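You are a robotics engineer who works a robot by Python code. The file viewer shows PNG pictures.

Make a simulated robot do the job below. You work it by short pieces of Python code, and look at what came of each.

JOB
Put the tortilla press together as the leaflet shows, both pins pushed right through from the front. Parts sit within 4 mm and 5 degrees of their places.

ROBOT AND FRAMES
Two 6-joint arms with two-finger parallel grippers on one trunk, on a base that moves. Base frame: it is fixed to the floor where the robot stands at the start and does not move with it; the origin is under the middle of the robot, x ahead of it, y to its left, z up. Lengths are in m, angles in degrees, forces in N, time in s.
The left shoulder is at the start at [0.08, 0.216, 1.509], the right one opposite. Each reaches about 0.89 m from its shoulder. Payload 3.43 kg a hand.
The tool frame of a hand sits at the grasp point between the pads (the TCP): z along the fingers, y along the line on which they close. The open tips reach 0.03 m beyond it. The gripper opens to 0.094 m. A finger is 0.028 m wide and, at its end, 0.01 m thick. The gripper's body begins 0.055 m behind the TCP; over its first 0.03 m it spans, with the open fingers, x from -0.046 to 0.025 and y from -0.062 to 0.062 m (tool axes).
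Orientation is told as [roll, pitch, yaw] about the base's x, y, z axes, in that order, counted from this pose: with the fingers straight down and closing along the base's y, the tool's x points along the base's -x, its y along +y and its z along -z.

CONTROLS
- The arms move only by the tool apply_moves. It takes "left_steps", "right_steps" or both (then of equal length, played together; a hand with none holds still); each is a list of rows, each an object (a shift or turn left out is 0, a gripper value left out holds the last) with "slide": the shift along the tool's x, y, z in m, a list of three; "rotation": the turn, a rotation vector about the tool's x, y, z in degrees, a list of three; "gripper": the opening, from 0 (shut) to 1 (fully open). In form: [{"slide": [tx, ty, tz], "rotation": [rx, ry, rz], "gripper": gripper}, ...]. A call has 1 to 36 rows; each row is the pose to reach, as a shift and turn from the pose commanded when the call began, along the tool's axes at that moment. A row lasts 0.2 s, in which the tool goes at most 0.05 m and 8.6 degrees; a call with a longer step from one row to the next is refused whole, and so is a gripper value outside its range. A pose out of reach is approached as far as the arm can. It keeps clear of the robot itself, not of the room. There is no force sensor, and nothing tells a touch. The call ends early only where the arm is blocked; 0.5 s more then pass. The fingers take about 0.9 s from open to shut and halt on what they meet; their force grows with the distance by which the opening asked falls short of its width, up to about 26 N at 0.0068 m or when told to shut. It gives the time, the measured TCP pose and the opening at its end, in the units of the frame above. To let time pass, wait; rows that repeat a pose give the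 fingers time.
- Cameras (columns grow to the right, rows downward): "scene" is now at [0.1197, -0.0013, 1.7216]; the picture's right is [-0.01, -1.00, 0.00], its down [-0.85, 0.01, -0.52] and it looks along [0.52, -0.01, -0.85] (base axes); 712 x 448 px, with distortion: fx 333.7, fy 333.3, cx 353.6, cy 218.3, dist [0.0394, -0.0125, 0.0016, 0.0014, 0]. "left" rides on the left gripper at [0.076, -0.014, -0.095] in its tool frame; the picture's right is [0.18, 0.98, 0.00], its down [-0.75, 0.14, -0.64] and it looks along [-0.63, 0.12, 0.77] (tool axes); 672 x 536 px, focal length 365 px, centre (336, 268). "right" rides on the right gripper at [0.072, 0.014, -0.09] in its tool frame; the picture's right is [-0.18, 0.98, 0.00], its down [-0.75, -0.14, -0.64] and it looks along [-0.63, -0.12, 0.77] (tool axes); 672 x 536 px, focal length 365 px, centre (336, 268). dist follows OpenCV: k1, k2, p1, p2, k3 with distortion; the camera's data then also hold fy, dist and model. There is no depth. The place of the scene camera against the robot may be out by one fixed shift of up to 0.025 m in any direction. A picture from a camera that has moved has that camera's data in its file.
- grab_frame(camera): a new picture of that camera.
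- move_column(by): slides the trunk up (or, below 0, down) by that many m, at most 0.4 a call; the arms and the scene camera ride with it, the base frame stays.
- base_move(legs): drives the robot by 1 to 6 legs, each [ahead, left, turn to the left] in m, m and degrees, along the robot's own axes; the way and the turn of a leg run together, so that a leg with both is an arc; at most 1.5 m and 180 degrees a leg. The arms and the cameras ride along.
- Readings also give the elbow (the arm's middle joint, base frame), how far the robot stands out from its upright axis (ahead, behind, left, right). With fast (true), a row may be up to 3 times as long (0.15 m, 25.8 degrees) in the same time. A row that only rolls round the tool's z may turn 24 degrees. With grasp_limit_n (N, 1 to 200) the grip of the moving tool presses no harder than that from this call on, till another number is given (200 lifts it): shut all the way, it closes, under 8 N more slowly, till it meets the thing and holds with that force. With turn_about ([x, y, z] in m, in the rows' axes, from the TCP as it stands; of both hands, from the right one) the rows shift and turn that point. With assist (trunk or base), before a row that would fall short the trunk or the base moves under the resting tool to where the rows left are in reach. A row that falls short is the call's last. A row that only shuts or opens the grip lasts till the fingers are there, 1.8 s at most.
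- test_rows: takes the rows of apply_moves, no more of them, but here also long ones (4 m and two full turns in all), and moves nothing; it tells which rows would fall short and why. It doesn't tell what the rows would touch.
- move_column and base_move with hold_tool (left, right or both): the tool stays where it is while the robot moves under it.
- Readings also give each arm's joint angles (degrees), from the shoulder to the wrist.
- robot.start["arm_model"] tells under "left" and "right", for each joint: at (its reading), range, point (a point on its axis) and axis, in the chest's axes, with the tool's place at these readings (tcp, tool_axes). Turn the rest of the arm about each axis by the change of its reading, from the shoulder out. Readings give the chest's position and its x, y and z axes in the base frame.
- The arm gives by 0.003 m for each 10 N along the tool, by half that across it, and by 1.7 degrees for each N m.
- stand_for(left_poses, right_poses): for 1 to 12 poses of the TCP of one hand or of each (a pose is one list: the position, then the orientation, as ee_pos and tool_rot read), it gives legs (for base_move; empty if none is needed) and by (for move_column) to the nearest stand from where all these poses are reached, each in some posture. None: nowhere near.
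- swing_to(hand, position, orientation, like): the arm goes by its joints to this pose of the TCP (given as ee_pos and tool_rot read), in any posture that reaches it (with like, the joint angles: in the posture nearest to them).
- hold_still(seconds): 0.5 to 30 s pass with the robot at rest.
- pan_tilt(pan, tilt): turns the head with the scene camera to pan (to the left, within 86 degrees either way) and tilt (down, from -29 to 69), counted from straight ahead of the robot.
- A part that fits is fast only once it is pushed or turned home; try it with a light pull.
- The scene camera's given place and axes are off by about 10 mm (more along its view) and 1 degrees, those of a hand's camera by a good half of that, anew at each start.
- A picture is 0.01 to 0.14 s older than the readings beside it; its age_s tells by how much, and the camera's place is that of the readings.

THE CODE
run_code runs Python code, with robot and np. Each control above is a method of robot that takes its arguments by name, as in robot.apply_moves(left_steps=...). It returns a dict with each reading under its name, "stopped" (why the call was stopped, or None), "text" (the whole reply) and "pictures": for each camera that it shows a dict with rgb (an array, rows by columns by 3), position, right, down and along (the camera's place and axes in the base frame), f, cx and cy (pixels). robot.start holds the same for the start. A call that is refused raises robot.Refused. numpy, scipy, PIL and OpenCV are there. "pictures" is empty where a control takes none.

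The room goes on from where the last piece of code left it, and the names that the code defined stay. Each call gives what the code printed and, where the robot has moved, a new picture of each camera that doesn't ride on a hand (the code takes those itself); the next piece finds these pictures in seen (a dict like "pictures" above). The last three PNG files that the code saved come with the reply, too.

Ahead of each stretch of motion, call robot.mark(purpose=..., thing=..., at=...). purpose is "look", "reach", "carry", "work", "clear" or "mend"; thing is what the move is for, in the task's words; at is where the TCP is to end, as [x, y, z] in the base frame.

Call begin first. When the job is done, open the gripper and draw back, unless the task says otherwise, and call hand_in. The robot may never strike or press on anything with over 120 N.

Request:
begin()

```text
The code runs in /workdir/runs/start0.
time_s: 0.0
left_ee_pos: [0.5972, 0.2229, 1.0992]
left_tool_rot: [0.0, 0.1, 0.1]
left_opening: 0.094
left_joint angles: [0.8, 29.7, 0.0, 83.8, 0.0, -113.6, -0.8]
left_elbow: [0.2895, 0.2177, 1.2133]
right_ee_pos: [0.5583, -0.2524, 1.0683]
right_tool_rot: [0.0, 0.0, -0.1]
right_opening: 0.0939
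right_joint angles: [4.4, 22.2, 0.0, 90.1, 0.0, -112.3, -4.4]
right_elbow: [0.252, -0.2281, 1.1864]
trunk travel left (down, up): [-0.84, 0.0]
robot x, y, heading: [0.0004, -0.0015, 0.4]
stands out: [0.644, 0.332, 0.304, 0.314]
chest position: [-0.0002, -0.0008, 1.5089]
chest axes: [[1.0, 0.0, -0.0003], [0.0, 1.0, 0.0], [0.0003, 0.0, 1.0]]
head pan, tilt: [-0.8, 58.6]
at 0 s; pictures: scene
```

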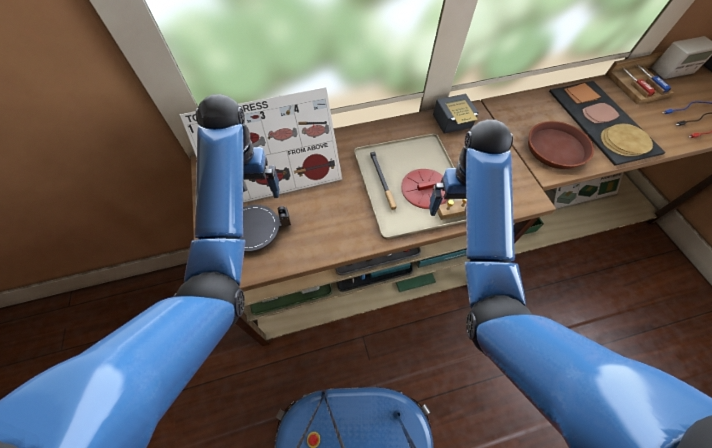

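```python
from PIL import Image
import cv2, json
print(robot.start.keys())
for k,v in robot.start.items():
    if k not in ('pictures','text'): print(k, v)
def save(p,name,scale=1):
    im=Image.fromarray(p['rgb'].astype(np.uint8))
    if scale!=1: im=im.resize((int(im.width*scale),int(im.height*scale)),Image.LANCZOS)
    im.save(name)
P={}
for c in ['scene','left','right']:
    r=robot.grab_frame(camera=c)
    p=r['pictures'][c]; P[c]=p
    print(c,{k:v for k,v in p.items() if k!='rgb'})
save(P['scene'],'s.png',2);save(P['left'],'l.png',2);save(P['right'],'r.png',2)
```

```text
dict_keys(['stopped', 'text', 'time_s', 'left_ee_pos', 'left_tool_rot', 'left_opening', 'left_joint angles', 'left_elbow', 'right_ee_pos', 'right_tool_rot', 'right_opening', 'right_joint angles', 'right_elbow', 'trunk travel left (down, up)', 'robot x, y, heading', 'stands out', 'chest position', 'chest axes', 'head pan, tilt', 'pictures', 'arm_model'])
stopped None
time_s 0.0
left_ee_pos [0.5972, 0.2229, 1.0992]
left_tool_rot [0.0, 0.1, 0.1]
left_opening 0.094
left_joint angles [0.8, 29.7, 0.0, 83.8, 0.0, -113.6, -0.8]
left_elbow [0.2895, 0.2177, 1.2133]
right_ee_pos [0.5583, -0.2524, 1.0683]
right_tool_rot [0.0, 0.0, -0.1]
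right_opening 0.0939
right_joint angles [4.4, 22.2, 0.0, 90.1, 0.0, -112.3, -4.4]
right_elbow [0.252, -0.2281, 1.1864]
trunk travel left (down, up) [-0.84, 0.0]
robot x, y, heading [0.0004, -0.0015, 0.4]
stands out [0.644, 0.332, 0.304, 0.314]
chest position [-0.0002, -0.0008, 1.5089]
chest axes [[1.0, 0.0, -0.0003], [0.0, 1.0, 0.0], [0.0003, 0.0, 1.0]]
head pan, tilt [-0.8, 58.6]
arm_model {'left': {'at': [0.8, 29.74, 0.0, 83.83, 0.0, -113.57, -0.8], 'range': [[-107.0, 107.0], [-66.0, 124.0], [0.0, 0.0], [2.0, 147.0], [-164.0, 164.0], [-115.0, 115.0], [-172.0, 172.0]], 'point': [[0.0796, 0.2156, 0.1021], [0.0796, 0.2156, 0.0002], [0.1335, 0.2164, -0.0942], [0.2916, 0.2186, -0.2961], [0.3995, 0.2201, -0.2893], [0.5974, 0.2228, -0.2029], [0.5974, 0.2228, -0.2729]], 'axis': [[-0.0003, 0.0, 1.0], [0.0139, -0.9999, 0.0], [0.0, 0.0, 0.0], [0.0139, -0.9999, 0.0], [-0.9164, -0.0128, -0.4001], [0.0139, -0.9999, 0.0], [-0.0002, 0.0, 1.0]], 'slides': [False, False, False, False, False, False, False], 'tcp': [0.5974, 0.2228, -0.4079], 'tool_axes': [[-1.0, 0.0, -0.0002], [0.0, 1.0, 0.0], [0.0002, 0.0, -1.0]]}, 'right': {'at': [4.37, 22.2, 0.0, 90.12, -0.01, -112.32, -4.37], 'range': [[-107.0, 107.0], [-66.0, 124.0], [0.0, 0.0], [2.0, 147.0], [-164.0, 164.0], [-115.0, 115.0], [-172.0, 172.0]], 'point': [[0.0796, -0.2156, 0.1021], [0.0796, -0.2156, 0.0002], [0.1206, -0.2187, -0.1004], [0.2504, -0.2287, -0.3213], [0.3581, -0.2369, -0.3169], [0.5573, -0.2521, -0.2349], [0.5573, -0.2521, -0.3049]], 'axis': [[0.0003, 0.0, -1.0], [-0.0762, -0.9971, 0.0], [0.0, 0.0, 0.0], [-0.0762, -0.9971, 0.0], [0.9223, -0.0705, 0.3799], [-0.0762, -0.9971, 0.0001], [0.0002, -0.0001, -1.0]], 'slides': [False, False, False, False, False, False, False], 'tcp': [0.5573, -0.2521, -0.4399], 'tool_axes': [[-1.0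, 0.0, -0.0002], [0.0, 1.0, -0.0001], [0.0002, -0.0001, -1.0]]}}
scene {'position': array([ 1.1970e-01, -1.3000e-03,  1.7216e+00]), 'right': array([-0.0141, -0.9999,  0.    ]), 'down': array([-0.8533,  0.012 , -0.5213]), 'along': array([ 0.5213, -0.0074, -0.8534]), 'f': 333.7, 'cx': 353.6, 'cy': 218.3, 'fy': 333.3, 'dist': array([ 0.0394, -0.0125,  0.0016,  0.0014,  0.    ]), 'model': 'radial', 'age_s': 0.036}
left {'position': array([0.5207, 0.21  , 1.1942]), 'right': array([-1.838e-01,  9.829e-01, -9.000e-04]), 'down': array([0.7526, 0.1413, 0.6432]), 'along': array([ 0.6324,  0.1176, -0.7657]), 'f': 365.2, 'cx': 336.0, 'cy': 268.0, 'age_s': 0.045}
right {'position': array([ 0.4845, -0.2394,  1.1588]), 'right': array([1.838e-01, 9.830e-01, 2.000e-04]), 'down': array([ 0.7538, -0.141 ,  0.6418]), 'along': array([ 0.6309, -0.1178, -0.7669]), 'f': 365.2, 'cx': 336.0, 'cy': 268.0, 'age_s': 0.035}
at 0 s; pictures: s.png, l.png, r.png
```

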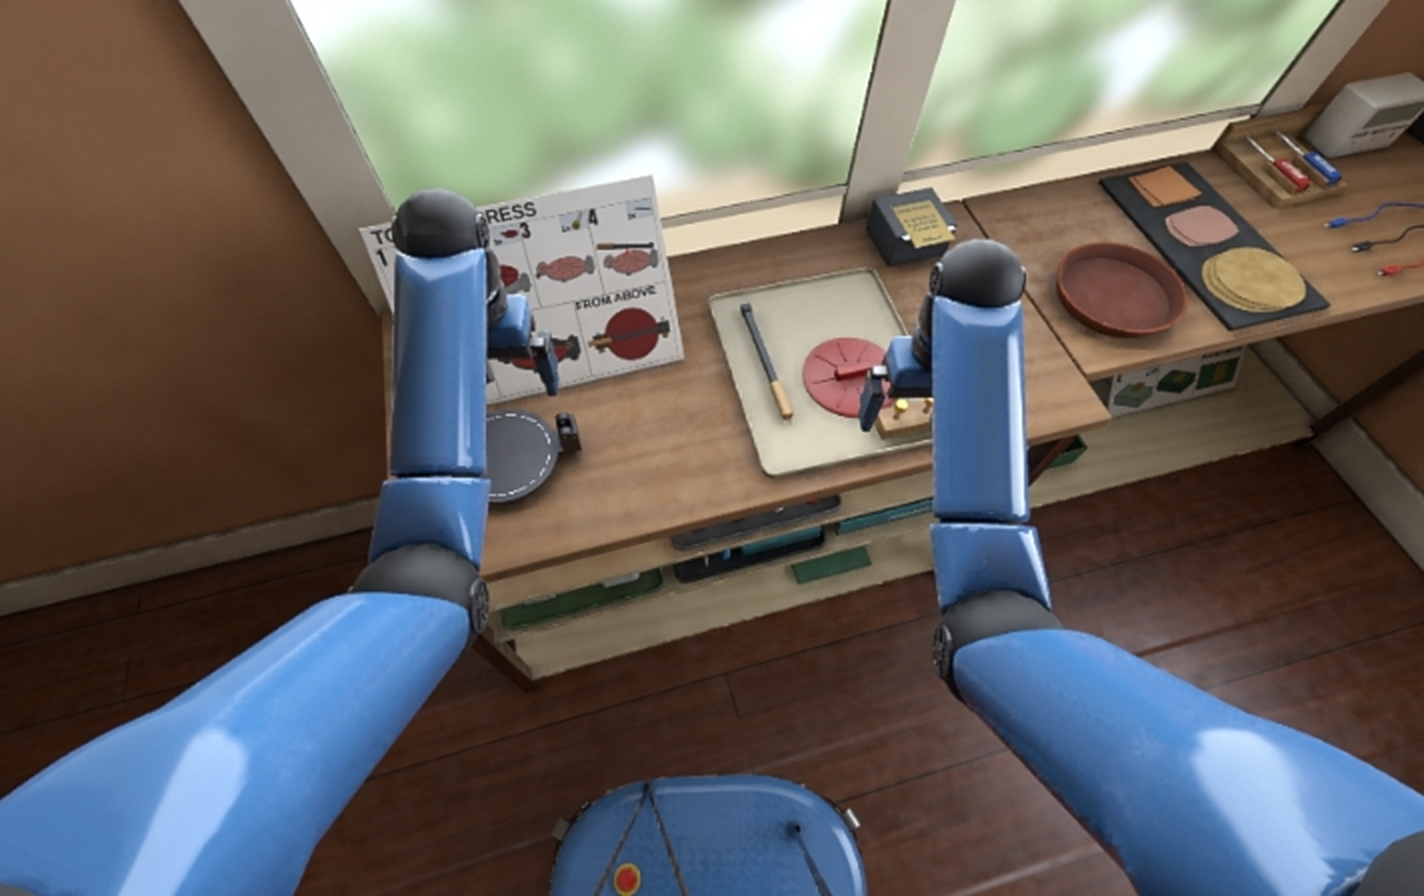

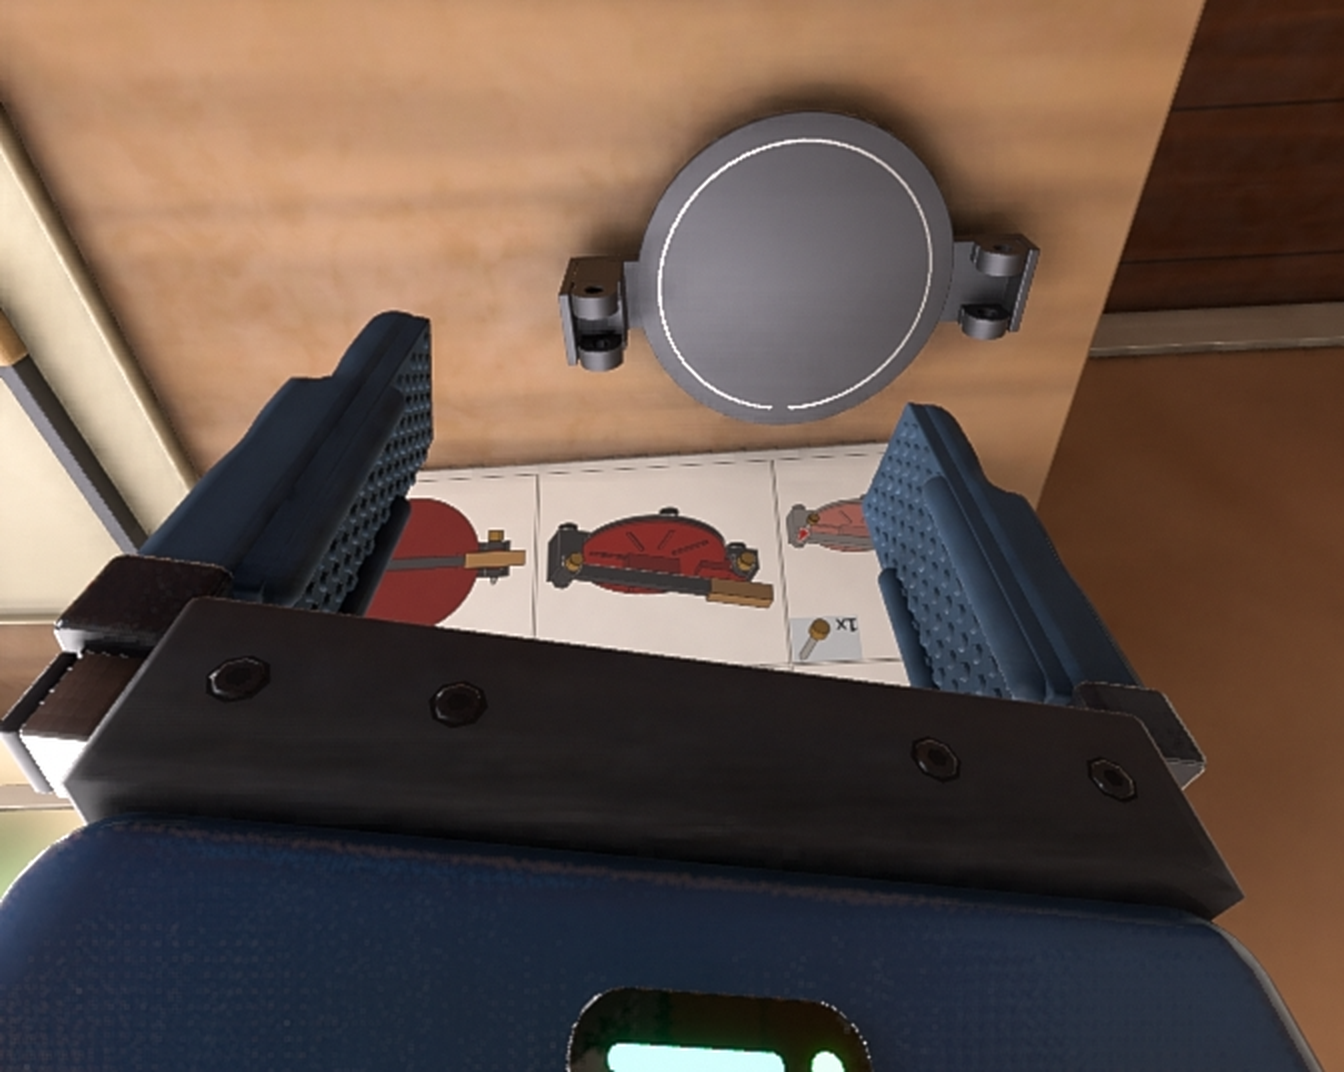

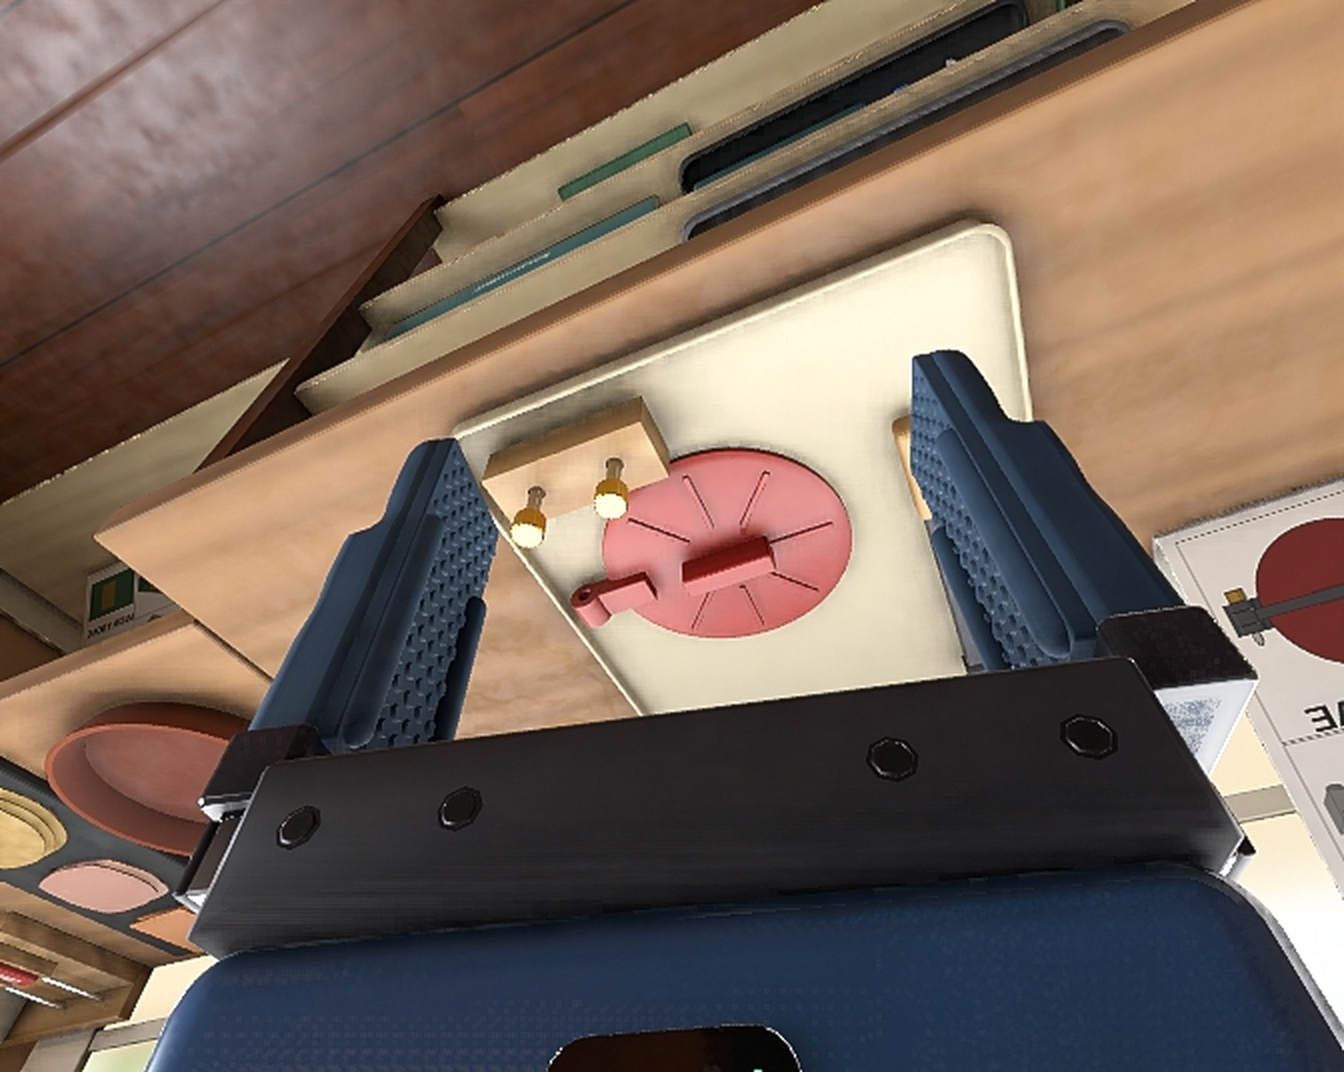

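```python
def crop(p,box,name,scale=4,rot=False):
    im=Image.fromarray(p['rgb'].astype(np.uint8)).crop(box)
    im=im.resize((int(im.width*scale),int(im.height*scale)),Image.BICUBIC)
    if rot: im=im.rotate(180)
    im.save(name)
crop(P['scene'],(170,80,360,270),'a.png',6)
crop(P['left'],(160,30,540,350),'b.png',3.5,True)
crop(P['right'],(220,170,520,370),'c.png',4.5,True)
```

```text
at 0 s; pictures: a.png, b.png, c.png
```

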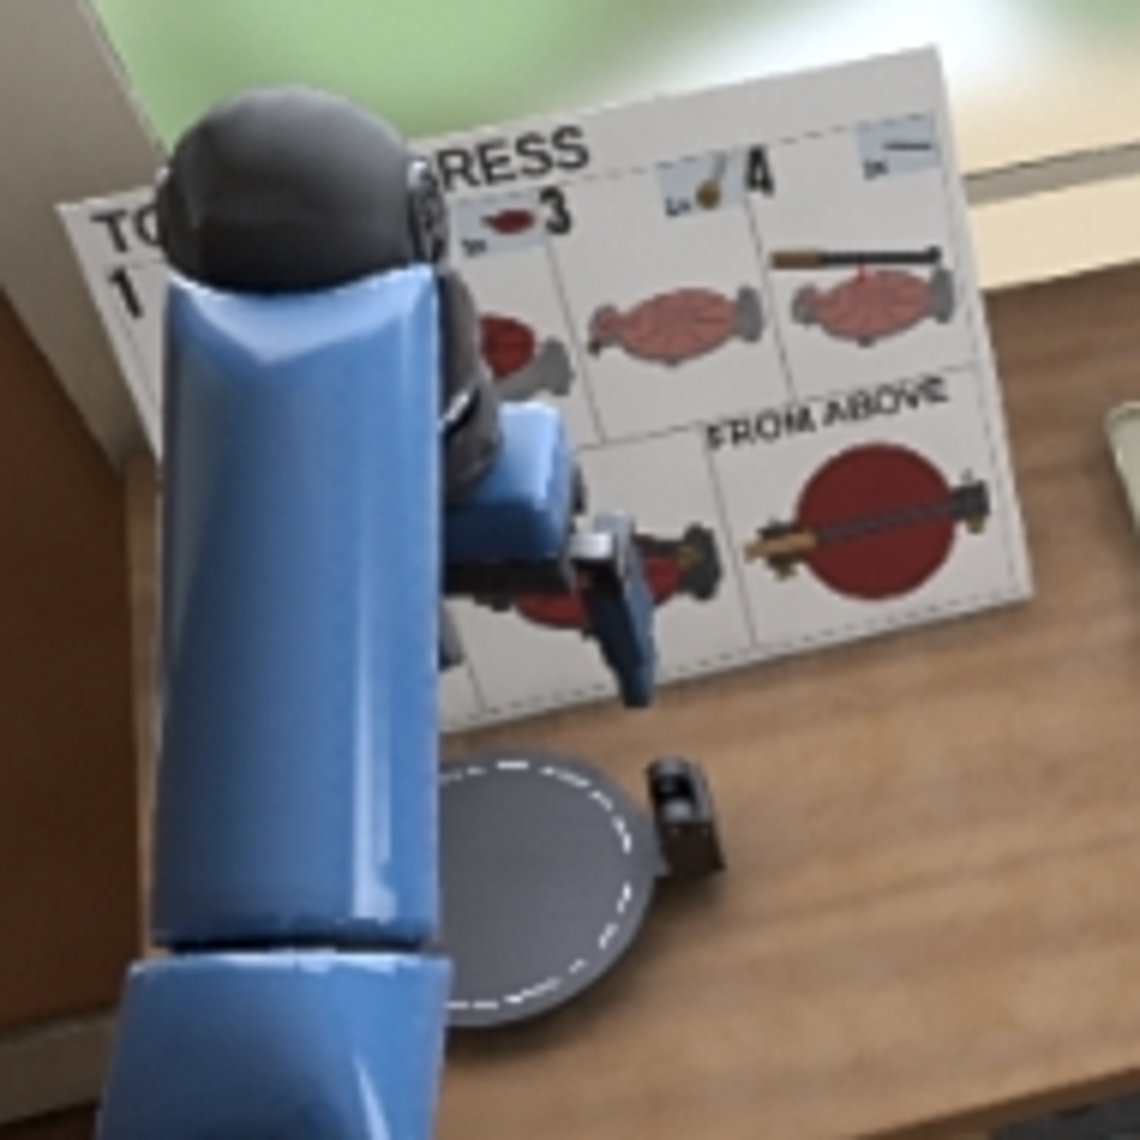

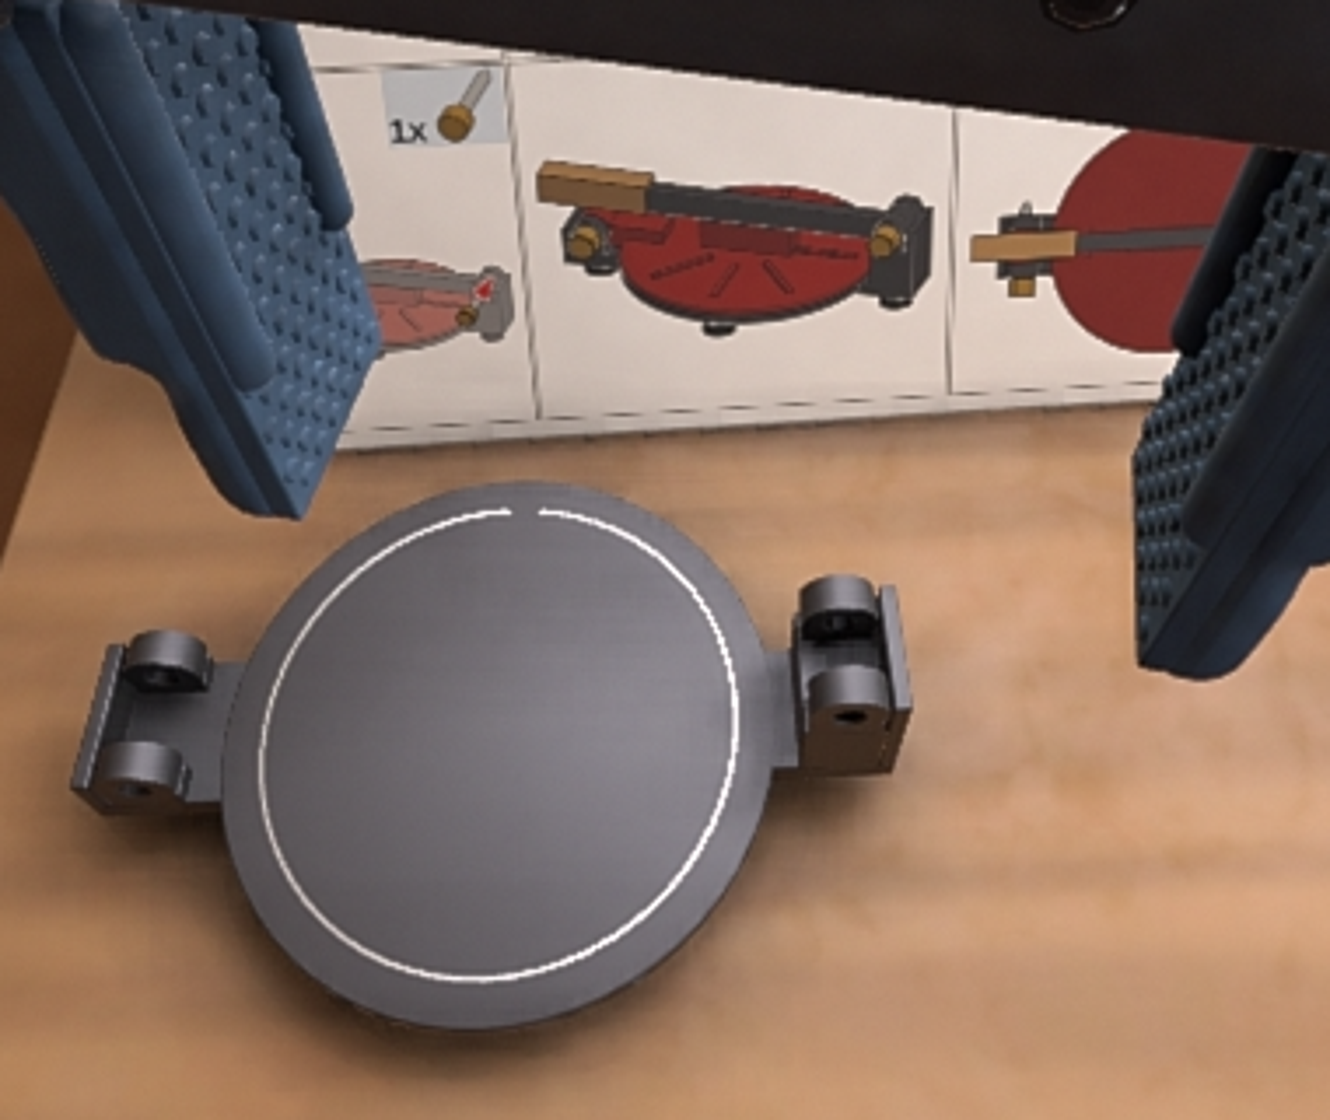

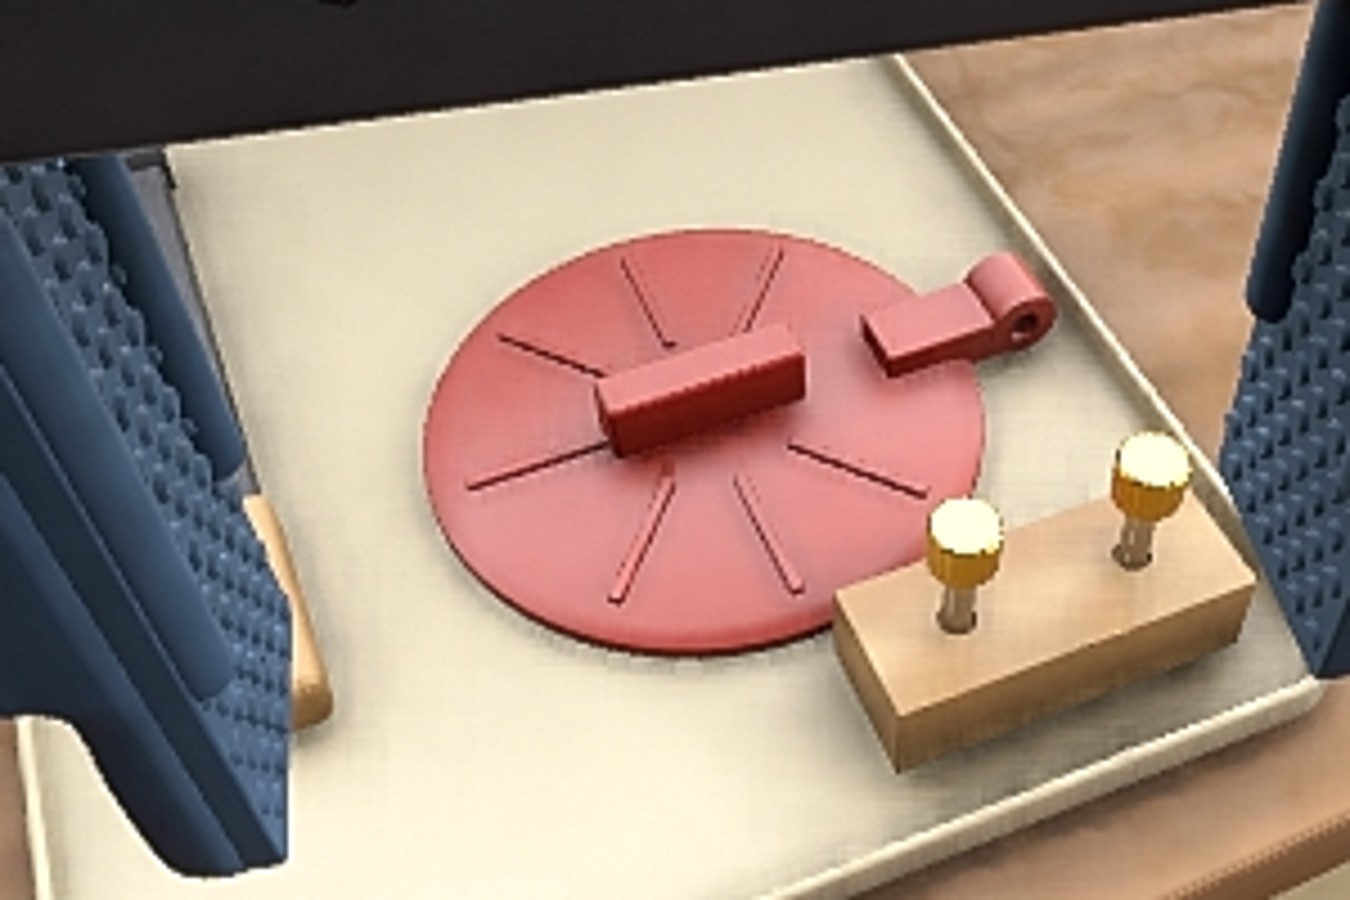

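```python
from scipy.spatial.transform import Rotation as Rot
from scipy.optimize import least_squares
np.set_printoptions(precision=4,suppress=True,linewidth=150)
def camR(p):
    R=np.stack([p['right'],p['down'],p['along']],1)
    u,s,vt=np.linalg.svd(R); return u@vt
def ray(p,u,v):
    K=np.array([[p['f'],0,p['cx']],[0,p.get('fy',p['f']),p['cy']],[0,0,1.]])
    d=p.get('dist',np.zeros(5))
    n=cv2.undistortPoints(np.array([[[u,v]]],float),K,np.array(d,float))[0,0]
    r=camR(p)@np.array([n[0],n[1],1]); return np.array(p['position']),r/np.linalg.norm(r)
def proj(p,X):
    X=np.atleast_2d(X).astype(float)
    K=np.array([[p['f'],0,p['cx']],[0,p.get('fy',p['f']),p['cy']],[0,0,1.]])
    Xc=(X-p['position'])@camR(p)
    uv,_=cv2.projectPoints(Xc,np.zeros(3),np.zeros(3),K,np.array(p.get('dist',np.zeros(5)),float))
    return uv[:,0,:]
def onz(p,u,v,z):
    o,r=ray(p,u,v); return o+r*(z-o[2])/r[2]
def tri(obs):
    A=np.zeros((3,3));b=np.zeros(3)
    for p,u,v in obs:
        o,r=ray(p,u,v);M=np.eye(3)-np.outer(r,r);A+=M;b+=M@o
    X=np.linalg.solve(A,b)
    return X,[np.round(proj(p,X)[0]-[u,v],1) for p,u,v in obs]
S,L,Rr=P['scene'],P['left'],P['right']
print('tray corner',tri([(S,383,238),(Rr,500,112)]))
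print('table corner',tri([(S,555.5,209),(Rr,47,270)]))
print('pin1 top',tri([(S,450.5,202.5),(Rr,305.5,253)]))
print('leaflet corner',tri([(S,342,179.5),(Rr,577,268)]))
print('fork top front',tri([(S,284,215),(L,297.5,153)]))
crop(P['scene'],(340,110,500,250),'a.png',7)
```

```text
tray corner (array([ 0.6234, -0.1013,  0.7803]), [array([-0.3, -1. ]), array([-1.2, -3.3])])
table corner (array([ 0.7209, -0.6756,  0.7862]), [array([-0. , -0.6]), array([-0.4, -1.6])])
pin1 top (array([ 0.7005, -0.3108,  0.8621]), [array([ 0.3, -0.7]), array([ 0.6, -2.2])])
leaflet corner (array([0.8657, 0.0299, 0.7698]), [array([ 0. , -0.1]), array([ 0. , -0.2])])
fork top front (array([0.6602, 0.2008, 0.8642]), [array([ 0.4, -0.6]), array([ 1.5, -1.7])])
at 0 s; pictures: a.png
```

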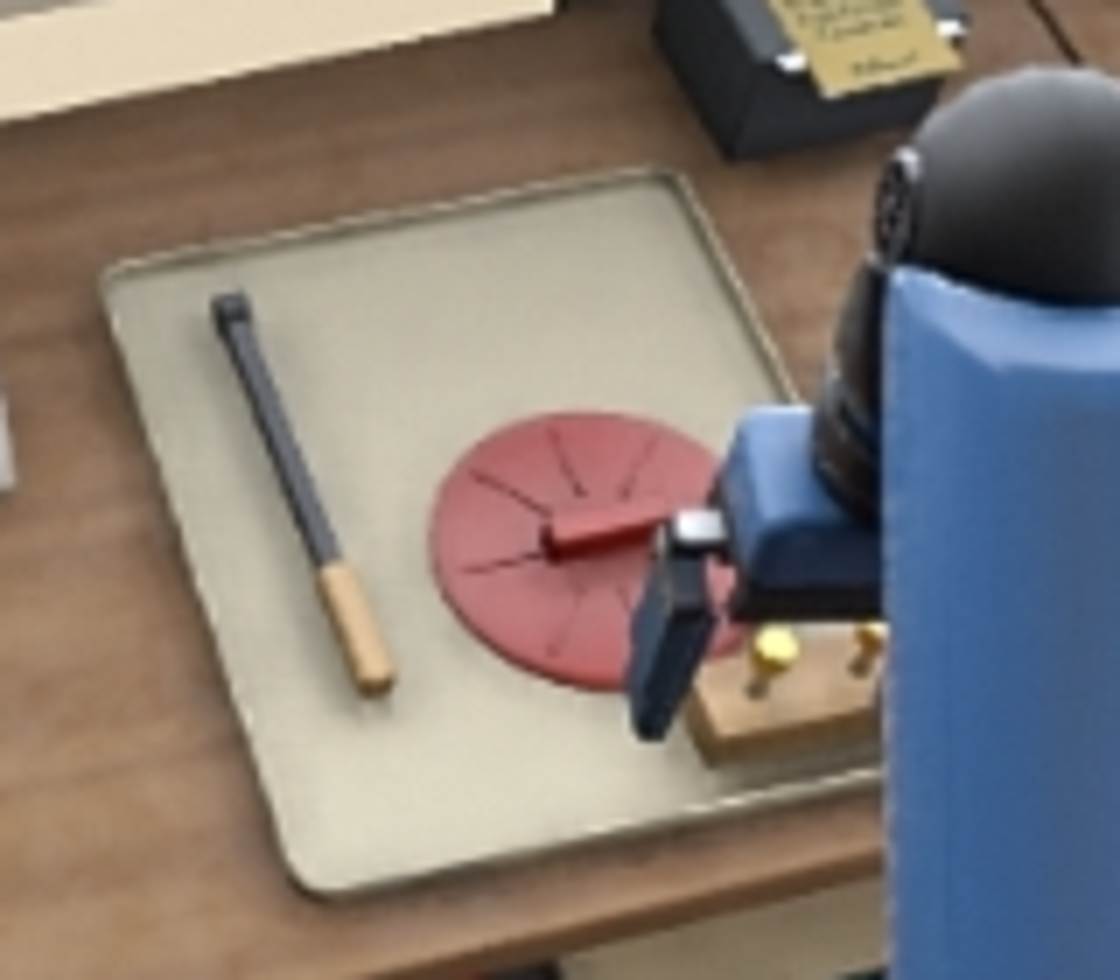

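```python
zt=0.775
print('table front edge',onz(S,245,290,zt),onz(S,555.5,209,zt),onz(S,400,249,zt))
print('L: table left edge',onz(L,600,0,zt),onz(L,520,250,zt))
print('R: table front edge',onz(Rr,47,270,zt),onz(Rr,610,2,zt))
print('leaflet bottom',onz(S,342,179.5,zt),onz(S,245,202,zt),onz(L,210,236,zt),onz(L,440,222,zt))
print('lever eye',onz(S,373,154,zt+.015),'end',onz(S,393.5,207.5,zt+.015))
print('lid rib',onz(Rr,364,279,zt+.03),onz(S,428,186,zt+.03), 'lid eye',onz(Rr,295,302,zt+.025))
print('pins',onz(Rr,305.5,253,0.855),onz(Rr,264,267,0.855))
print('base centre',onz(L,398,135,zt+.02),'left fork',onz(L,498,131,zt+.05),onz(L,492,163,zt+.05),'right fork',onz(L,297.5,153,zt+.075),onz(L,300,179,zt+.075))
AM=robot.start['arm_model']
def fk(hand,q,chest):
    m=AM[hand]; R=np.eye(3); t=np.zeros(3); pts=[]
    for i in range(7):
        a=np.array(m['axis'][i]); p=np.array(m['point'][i])
        pts.append(R@p+t)
        if np.linalg.norm(a)<.5: continue
        Ri=Rot.from_rotvec(a/np.linalg.norm(a)*np.radians(q[i]-m['at'][i])).as_matrix()
        t=R@(p-Ri@p)+t; R=R@Ri
    pos=R@np.array(m['tcp'])+t; Rt=R@np.array(m['tool_axes']).T
    cp,cR=chest
    return cR@pos+cp, cR@Rt, [cR@p+cp for p in pts]
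R0=np.diag([-1.,1,-1])
def rpy2R(rpy): return Rot.from_euler('xyz',rpy,degrees=True).as_matrix()@R0
def R2rpy(R): return Rot.from_matrix(R@R0.T).as_euler('xyz',degrees=True)
def ik(hand,pos,R,chest,q0):
    m=AM[hand]; idx=[0,1,3,4,5,6]
    lo=np.array([m['range'][i][0] for i in idx]);hi=np.array([m['range'][i][1] for i in idx])
    def f(x):
        q=np.zeros(7);q[idx]=x
        p,Rt,_=fk(hand,q,chest)
        return np.r_[(p-pos)*1000,np.degrees(Rot.from_matrix(Rt@R.T).as_rotvec())*3]
    s=least_squares(f,np.clip(np.array(q0,float)[idx],lo+.01,hi-.01),bounds=(lo,hi))
    q=np.zeros(7);q[idx]=s.x
    return q,np.linalg.norm(s.fun)
ch=(np.array(robot.start['chest position']),np.array(robot.start['chest axes']).T)
print(fk('left',robot.start['left_joint angles'],ch))
```

```text
table front edge [0.4567 0.3117 0.775 ] [ 0.7256 -0.6828  0.775 ] [ 0.5828 -0.1536  0.775 ]
L: table left edge [0.5028 0.4552 0.775 ] [0.7848 0.5283 0.775 ]
R: table front edge [ 0.7306 -0.69    0.775 ] [ 0.5528 -0.0147  0.775 ]
leaflet bottom [0.8614 0.0298 0.775 ] [0.7687 0.3607 0.775 ] [0.842  0.0907 0.775 ] [0.7609 0.3979 0.775 ]
lever eye [ 0.9672 -0.0851  0.79  ] end [ 0.7292 -0.143   0.79  ]
lid rib [ 0.8005 -0.2615  0.805 ] [ 0.8054 -0.2648  0.805 ] lid eye [ 0.8297 -0.3618  0.8   ]
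pins [ 0.7084 -0.3137  0.855 ] [ 0.7187 -0.3624  0.855 ]
base centre [0.6513 0.303  0.795 ] left fork [0.6191 0.3935 0.825 ] [0.6517 0.4029 0.825 ] right fork [0.6682 0.1991 0.85  ] [0.695  0.2049 0.85  ]
(array([0.5966, 0.222 , 1.1003]), array([[-1.    , -0.    , -0.0018],
       [ 0.    ,  1.    , -0.    ],
       [ 0.0018, -0.    , -1.    ]]), [array([0.0794, 0.2148, 1.611 ]), array([0.0794, 0.2148, 1.5091]), array([0.1332, 0.2156, 1.4146]), array([0.2911, 0.2178, 1.2126]), array([0.399 , 0.2193, 1.2192]), array([0.597 , 0.222 , 1.3053]), array([0.5969, 0.222 , 1.2353])])
at 0 s; pictures: none, as the robot has not moved
```

```python
ch0=(np.array([0,0,0.]),np.eye(3))
for tilt in [0,20,45]:
  print('tilt',tilt)
  for r in [0.3,0.4,0.45,0.5,0.55,0.6,0.63,0.66,0.7,0.75]:
    ok=[]
    for dz in np.arange(-0.7,0.0,0.02):
        q,e=ik('right',np.array([0.08+r,-0.216,dz]),rpy2R([0,-tilt,0]),ch0,[0,30,0,70,0,-100,0])
        if e<0.5: ok.append(round(dz,2))
    print(r,(ok[0],ok[-1]) if ok else None)
print('base front',[onz(S,350,388,z) for z in (0.15,0.25,0.35)])
print('leaflet top', [onz(S,326.5,88,z) for z in (0.9,0.95,1.0,1.05)])
```

```text
tilt 0
0.3 (np.float64(-0.7), np.float64(-0.48))
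0.4 (np.float64(-0.7), np.float64(-0.46))
0.45 (np.float64(-0.7), np.float64(-0.44))
0.5 (np.float64(-0.66), np.float64(-0.42))
0.55 (np.float64(-0.6), np.float64(-0.38))
0.6 (np.float64(-0.52), np.float64(-0.32))
0.63 (np.float64(-0.46), np.float64(-0.28))
0.66 (np.float64(-0.38), np.float64(-0.18))
0.7 None
0.75 None
tilt 20
0.3 (np.float64(-0.7), np.float64(-0.36))
0.4 (np.float64(-0.7), np.float64(-0.36))
0.45 (np.float64(-0.7), np.float64(-0.34))
0.5 (np.float64(-0.7), np.float64(-0.32))
0.55 (np.float64(-0.68), np.float64(-0.28))
0.6 (np.float64(-0.62), np.float64(-0.24))
0.63 (np.float64(-0.58), np.float64(-0.2))
0.66 (np.float64(-0.52), np.float64(-0.14))
0.7 (np.float64(-0.44), np.float64(-0.02))
0.75 (np.float64(-0.26), np.float64(-0.12))
tilt 45
0.3 (np.float64(-0.7), np.float64(-0.38))
0.4 (np.float64(-0.7), np.float64(-0.24))
0.45 (np.float64(-0.7), np.float64(-0.2))
0.5 (np.float64(-0.7), np.float64(-0.16))
0.55 (np.float64(-0.68), np.float64(-0.12))
0.6 (np.float64(-0.64), np.float64(-0.06))
0.63 (np.float64(-0.62), np.float64(-0.02))
0.66 (np.float64(-0.58), np.float64(-0.02))
0.7 (np.float64(-0.54), np.float64(-0.02))
0.75 (np.float64(-0.46), np.float64(-0.02))
base front [array([0.2492, 0.0124, 0.15  ]), array([0.241 , 0.0115, 0.25  ]), array([0.2327, 0.0106, 0.35  ])]
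leaflet top [array([1.1995, 0.0859, 0.9   ]), array([1.1338, 0.0806, 0.95  ]), array([1.0681, 0.0753, 1.    ]), array([1.0024, 0.07  , 1.05  ])]
at 0 s; pictures: none, as the robot has not moved
```

```python
th=np.radians(15.0)
U=np.array([np.cos(th),np.sin(th),0]);V=np.array([-np.sin(th),np.cos(th),0]);Z=np.array([0,0,1.])
TB=np.stack([U,V,Z],1)
def W(u,v,z): return TB@np.array([u,v,z])
def T(X): return np.array(X)@TB
goal=W(0.18,0.05,0)[:2]
a=np.radians(14.7)
Vm=np.array([[np.sin(a)/a,-(1-np.cos(a))/a],[(1-np.cos(a))/a,np.sin(a)/a]])
leg=np.linalg.solve(Vm,goal)
print(goal,leg)
VIEWS={}
def snap(tag,cams=('left','right')):
    out={}
    for c in cams:
        r=robot.grab_frame(camera=c); p=dict(r['pictures'][c]); 
        p['state']={k:v for k,v in r.items() if k not in('pictures','text')}
        p['cam']=c; VIEWS[tag+'_'+c[0]]=p; out[c]=p
    return out
for c in P: P[c]['cam']=c; P[c]['state']={k:v for k,v in robot.start.items() if k not in('pictures','text','arm_model')}; VIEWS['0_'+c[0]]=P[c]
robot.mark(purpose='reach',thing='top plate of the tortilla press',at=list(W(0.705,-0.46,0.82)))
st=robot.base_move(legs=[[float(leg[0]),float(leg[1]),14.7]])
print(st['text'])
o=snap('1',('left','right','scene'))
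def show(p,name,scale=2):
    im=Image.fromarray(p['rgb'].astype(np.uint8))
    im=im.resize((int(im.width*scale),int(im.height*scale)),Image.BICUBIC)
    if p.get('cam')!='scene': im=im.rotate(180)
    im.save(name)
show(o['left'],'l.png');show(o['right'],'r.png')
```

```text
[0.1609 0.0949] [0.1722 0.0737]
time_s: 2.5
left_ee_pos: [0.6804, 0.4612, 1.1005]
left_tool_rot: [0.1, 0.0, 14.8]
left_opening: 0.094
left_joint angles: [0.8, 29.8, 0.0, 83.8, 0.0, -113.6, -0.8]
left_elbow: [0.3898, 0.3798, 1.2136]
right_ee_pos: [0.7623, -0.0068, 1.0685]
right_tool_rot: [0.0, 0.0, 14.9]
right_opening: 0.0939
right_joint angles: [4.4, 22.2, 0.0, 90.1, 0.0, -112.3, -4.4]
right_elbow: [0.458, -0.0623, 1.1874]
trunk travel left (down, up): [-0.84, 0.0]
robot x, y, heading: [0.1568, 0.0945, 15.3]
stands out: [0.643, 0.34, 0.382, 0.363]
chest position: [0.1586, 0.0927, 1.5077]
chest axes: [[0.9668, 0.2554, 0.001], [-0.2554, 0.9668, 0.0007], [-0.0008, -0.0009, 1.0]]
head pan, tilt: [-0.8, 58.6]
at 3 s; pictures: scene, l.png, r.png
```

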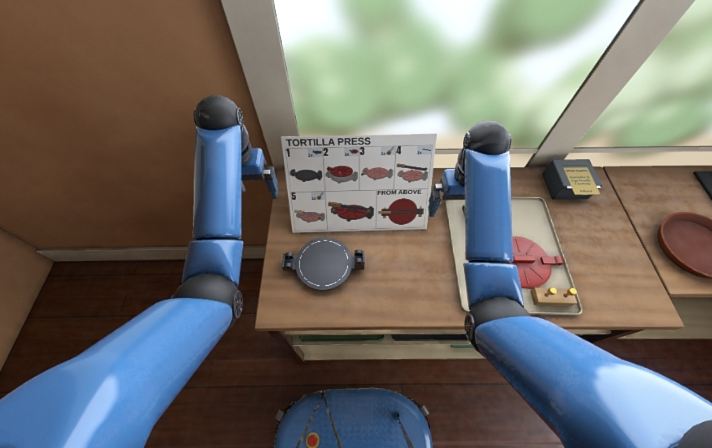

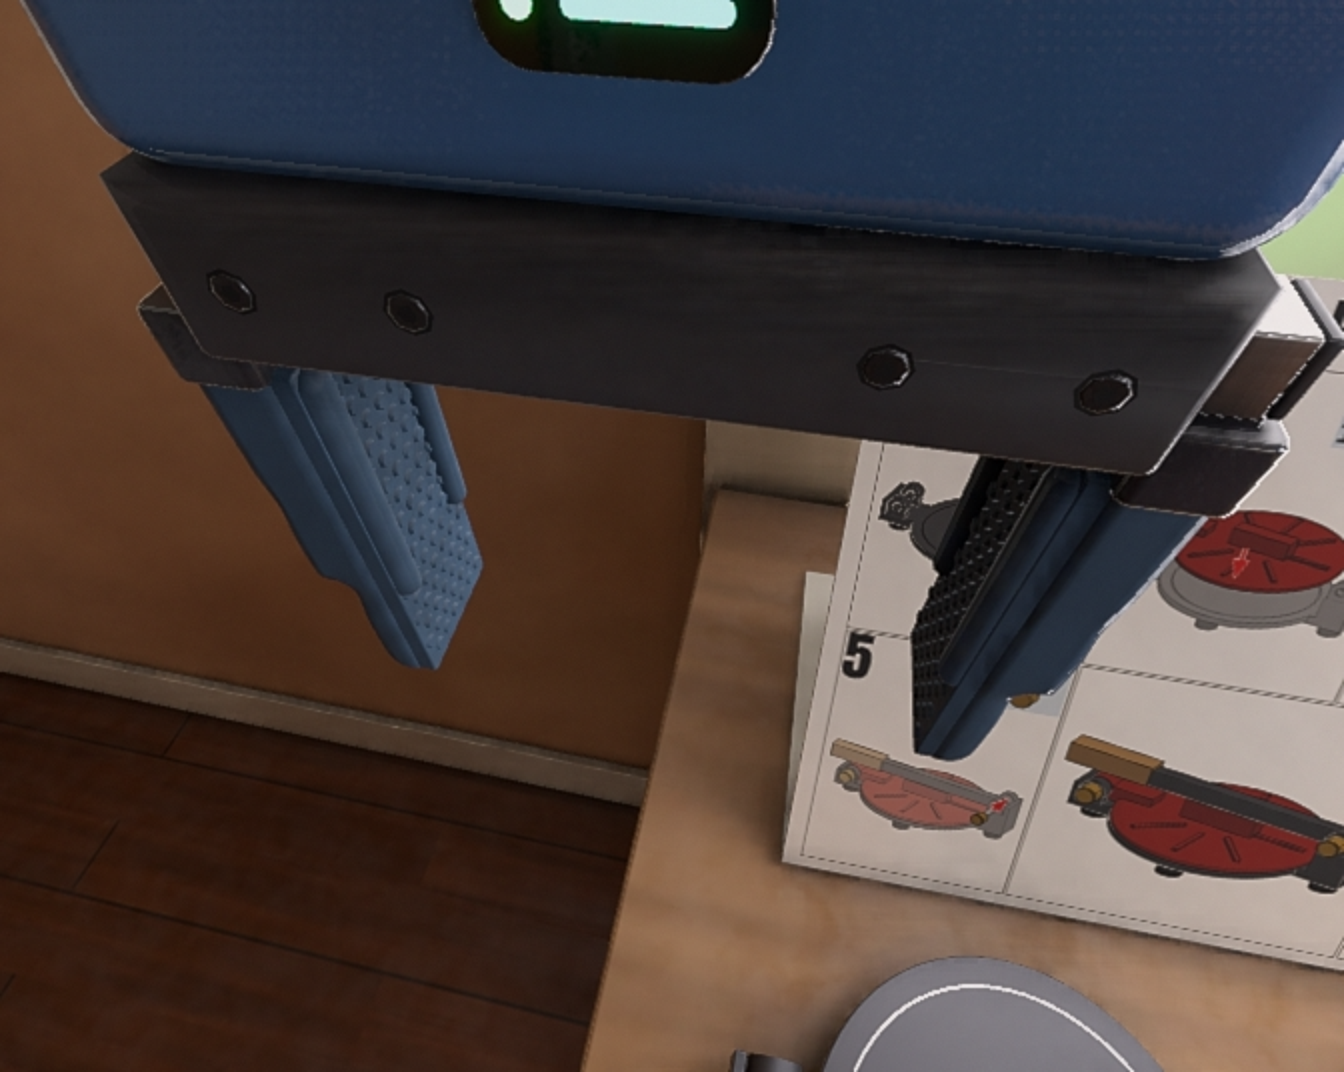

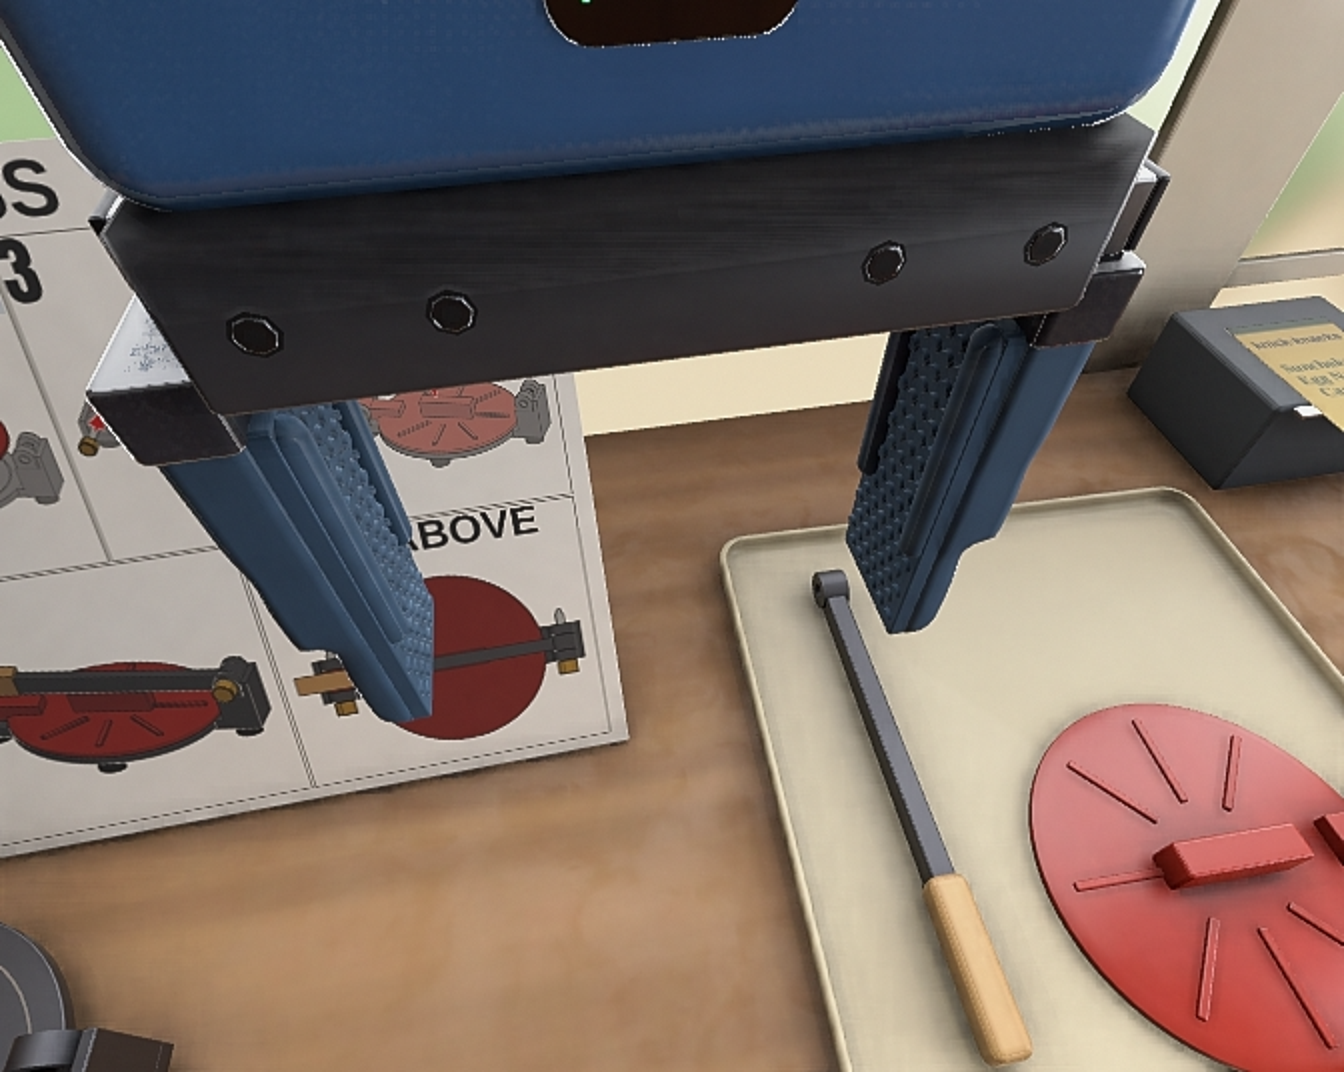

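```python
crop(VIEWS['1_s'],(275,125,445,300),'a.png',7)
crop(VIEWS['1_l'],(0,60,300,360),'b.png',4,True)
crop(VIEWS['1_s'],(440,180,610,330),'c.png',7)
```

```text
at 3 s; pictures: a.png, b.png, c.png
```

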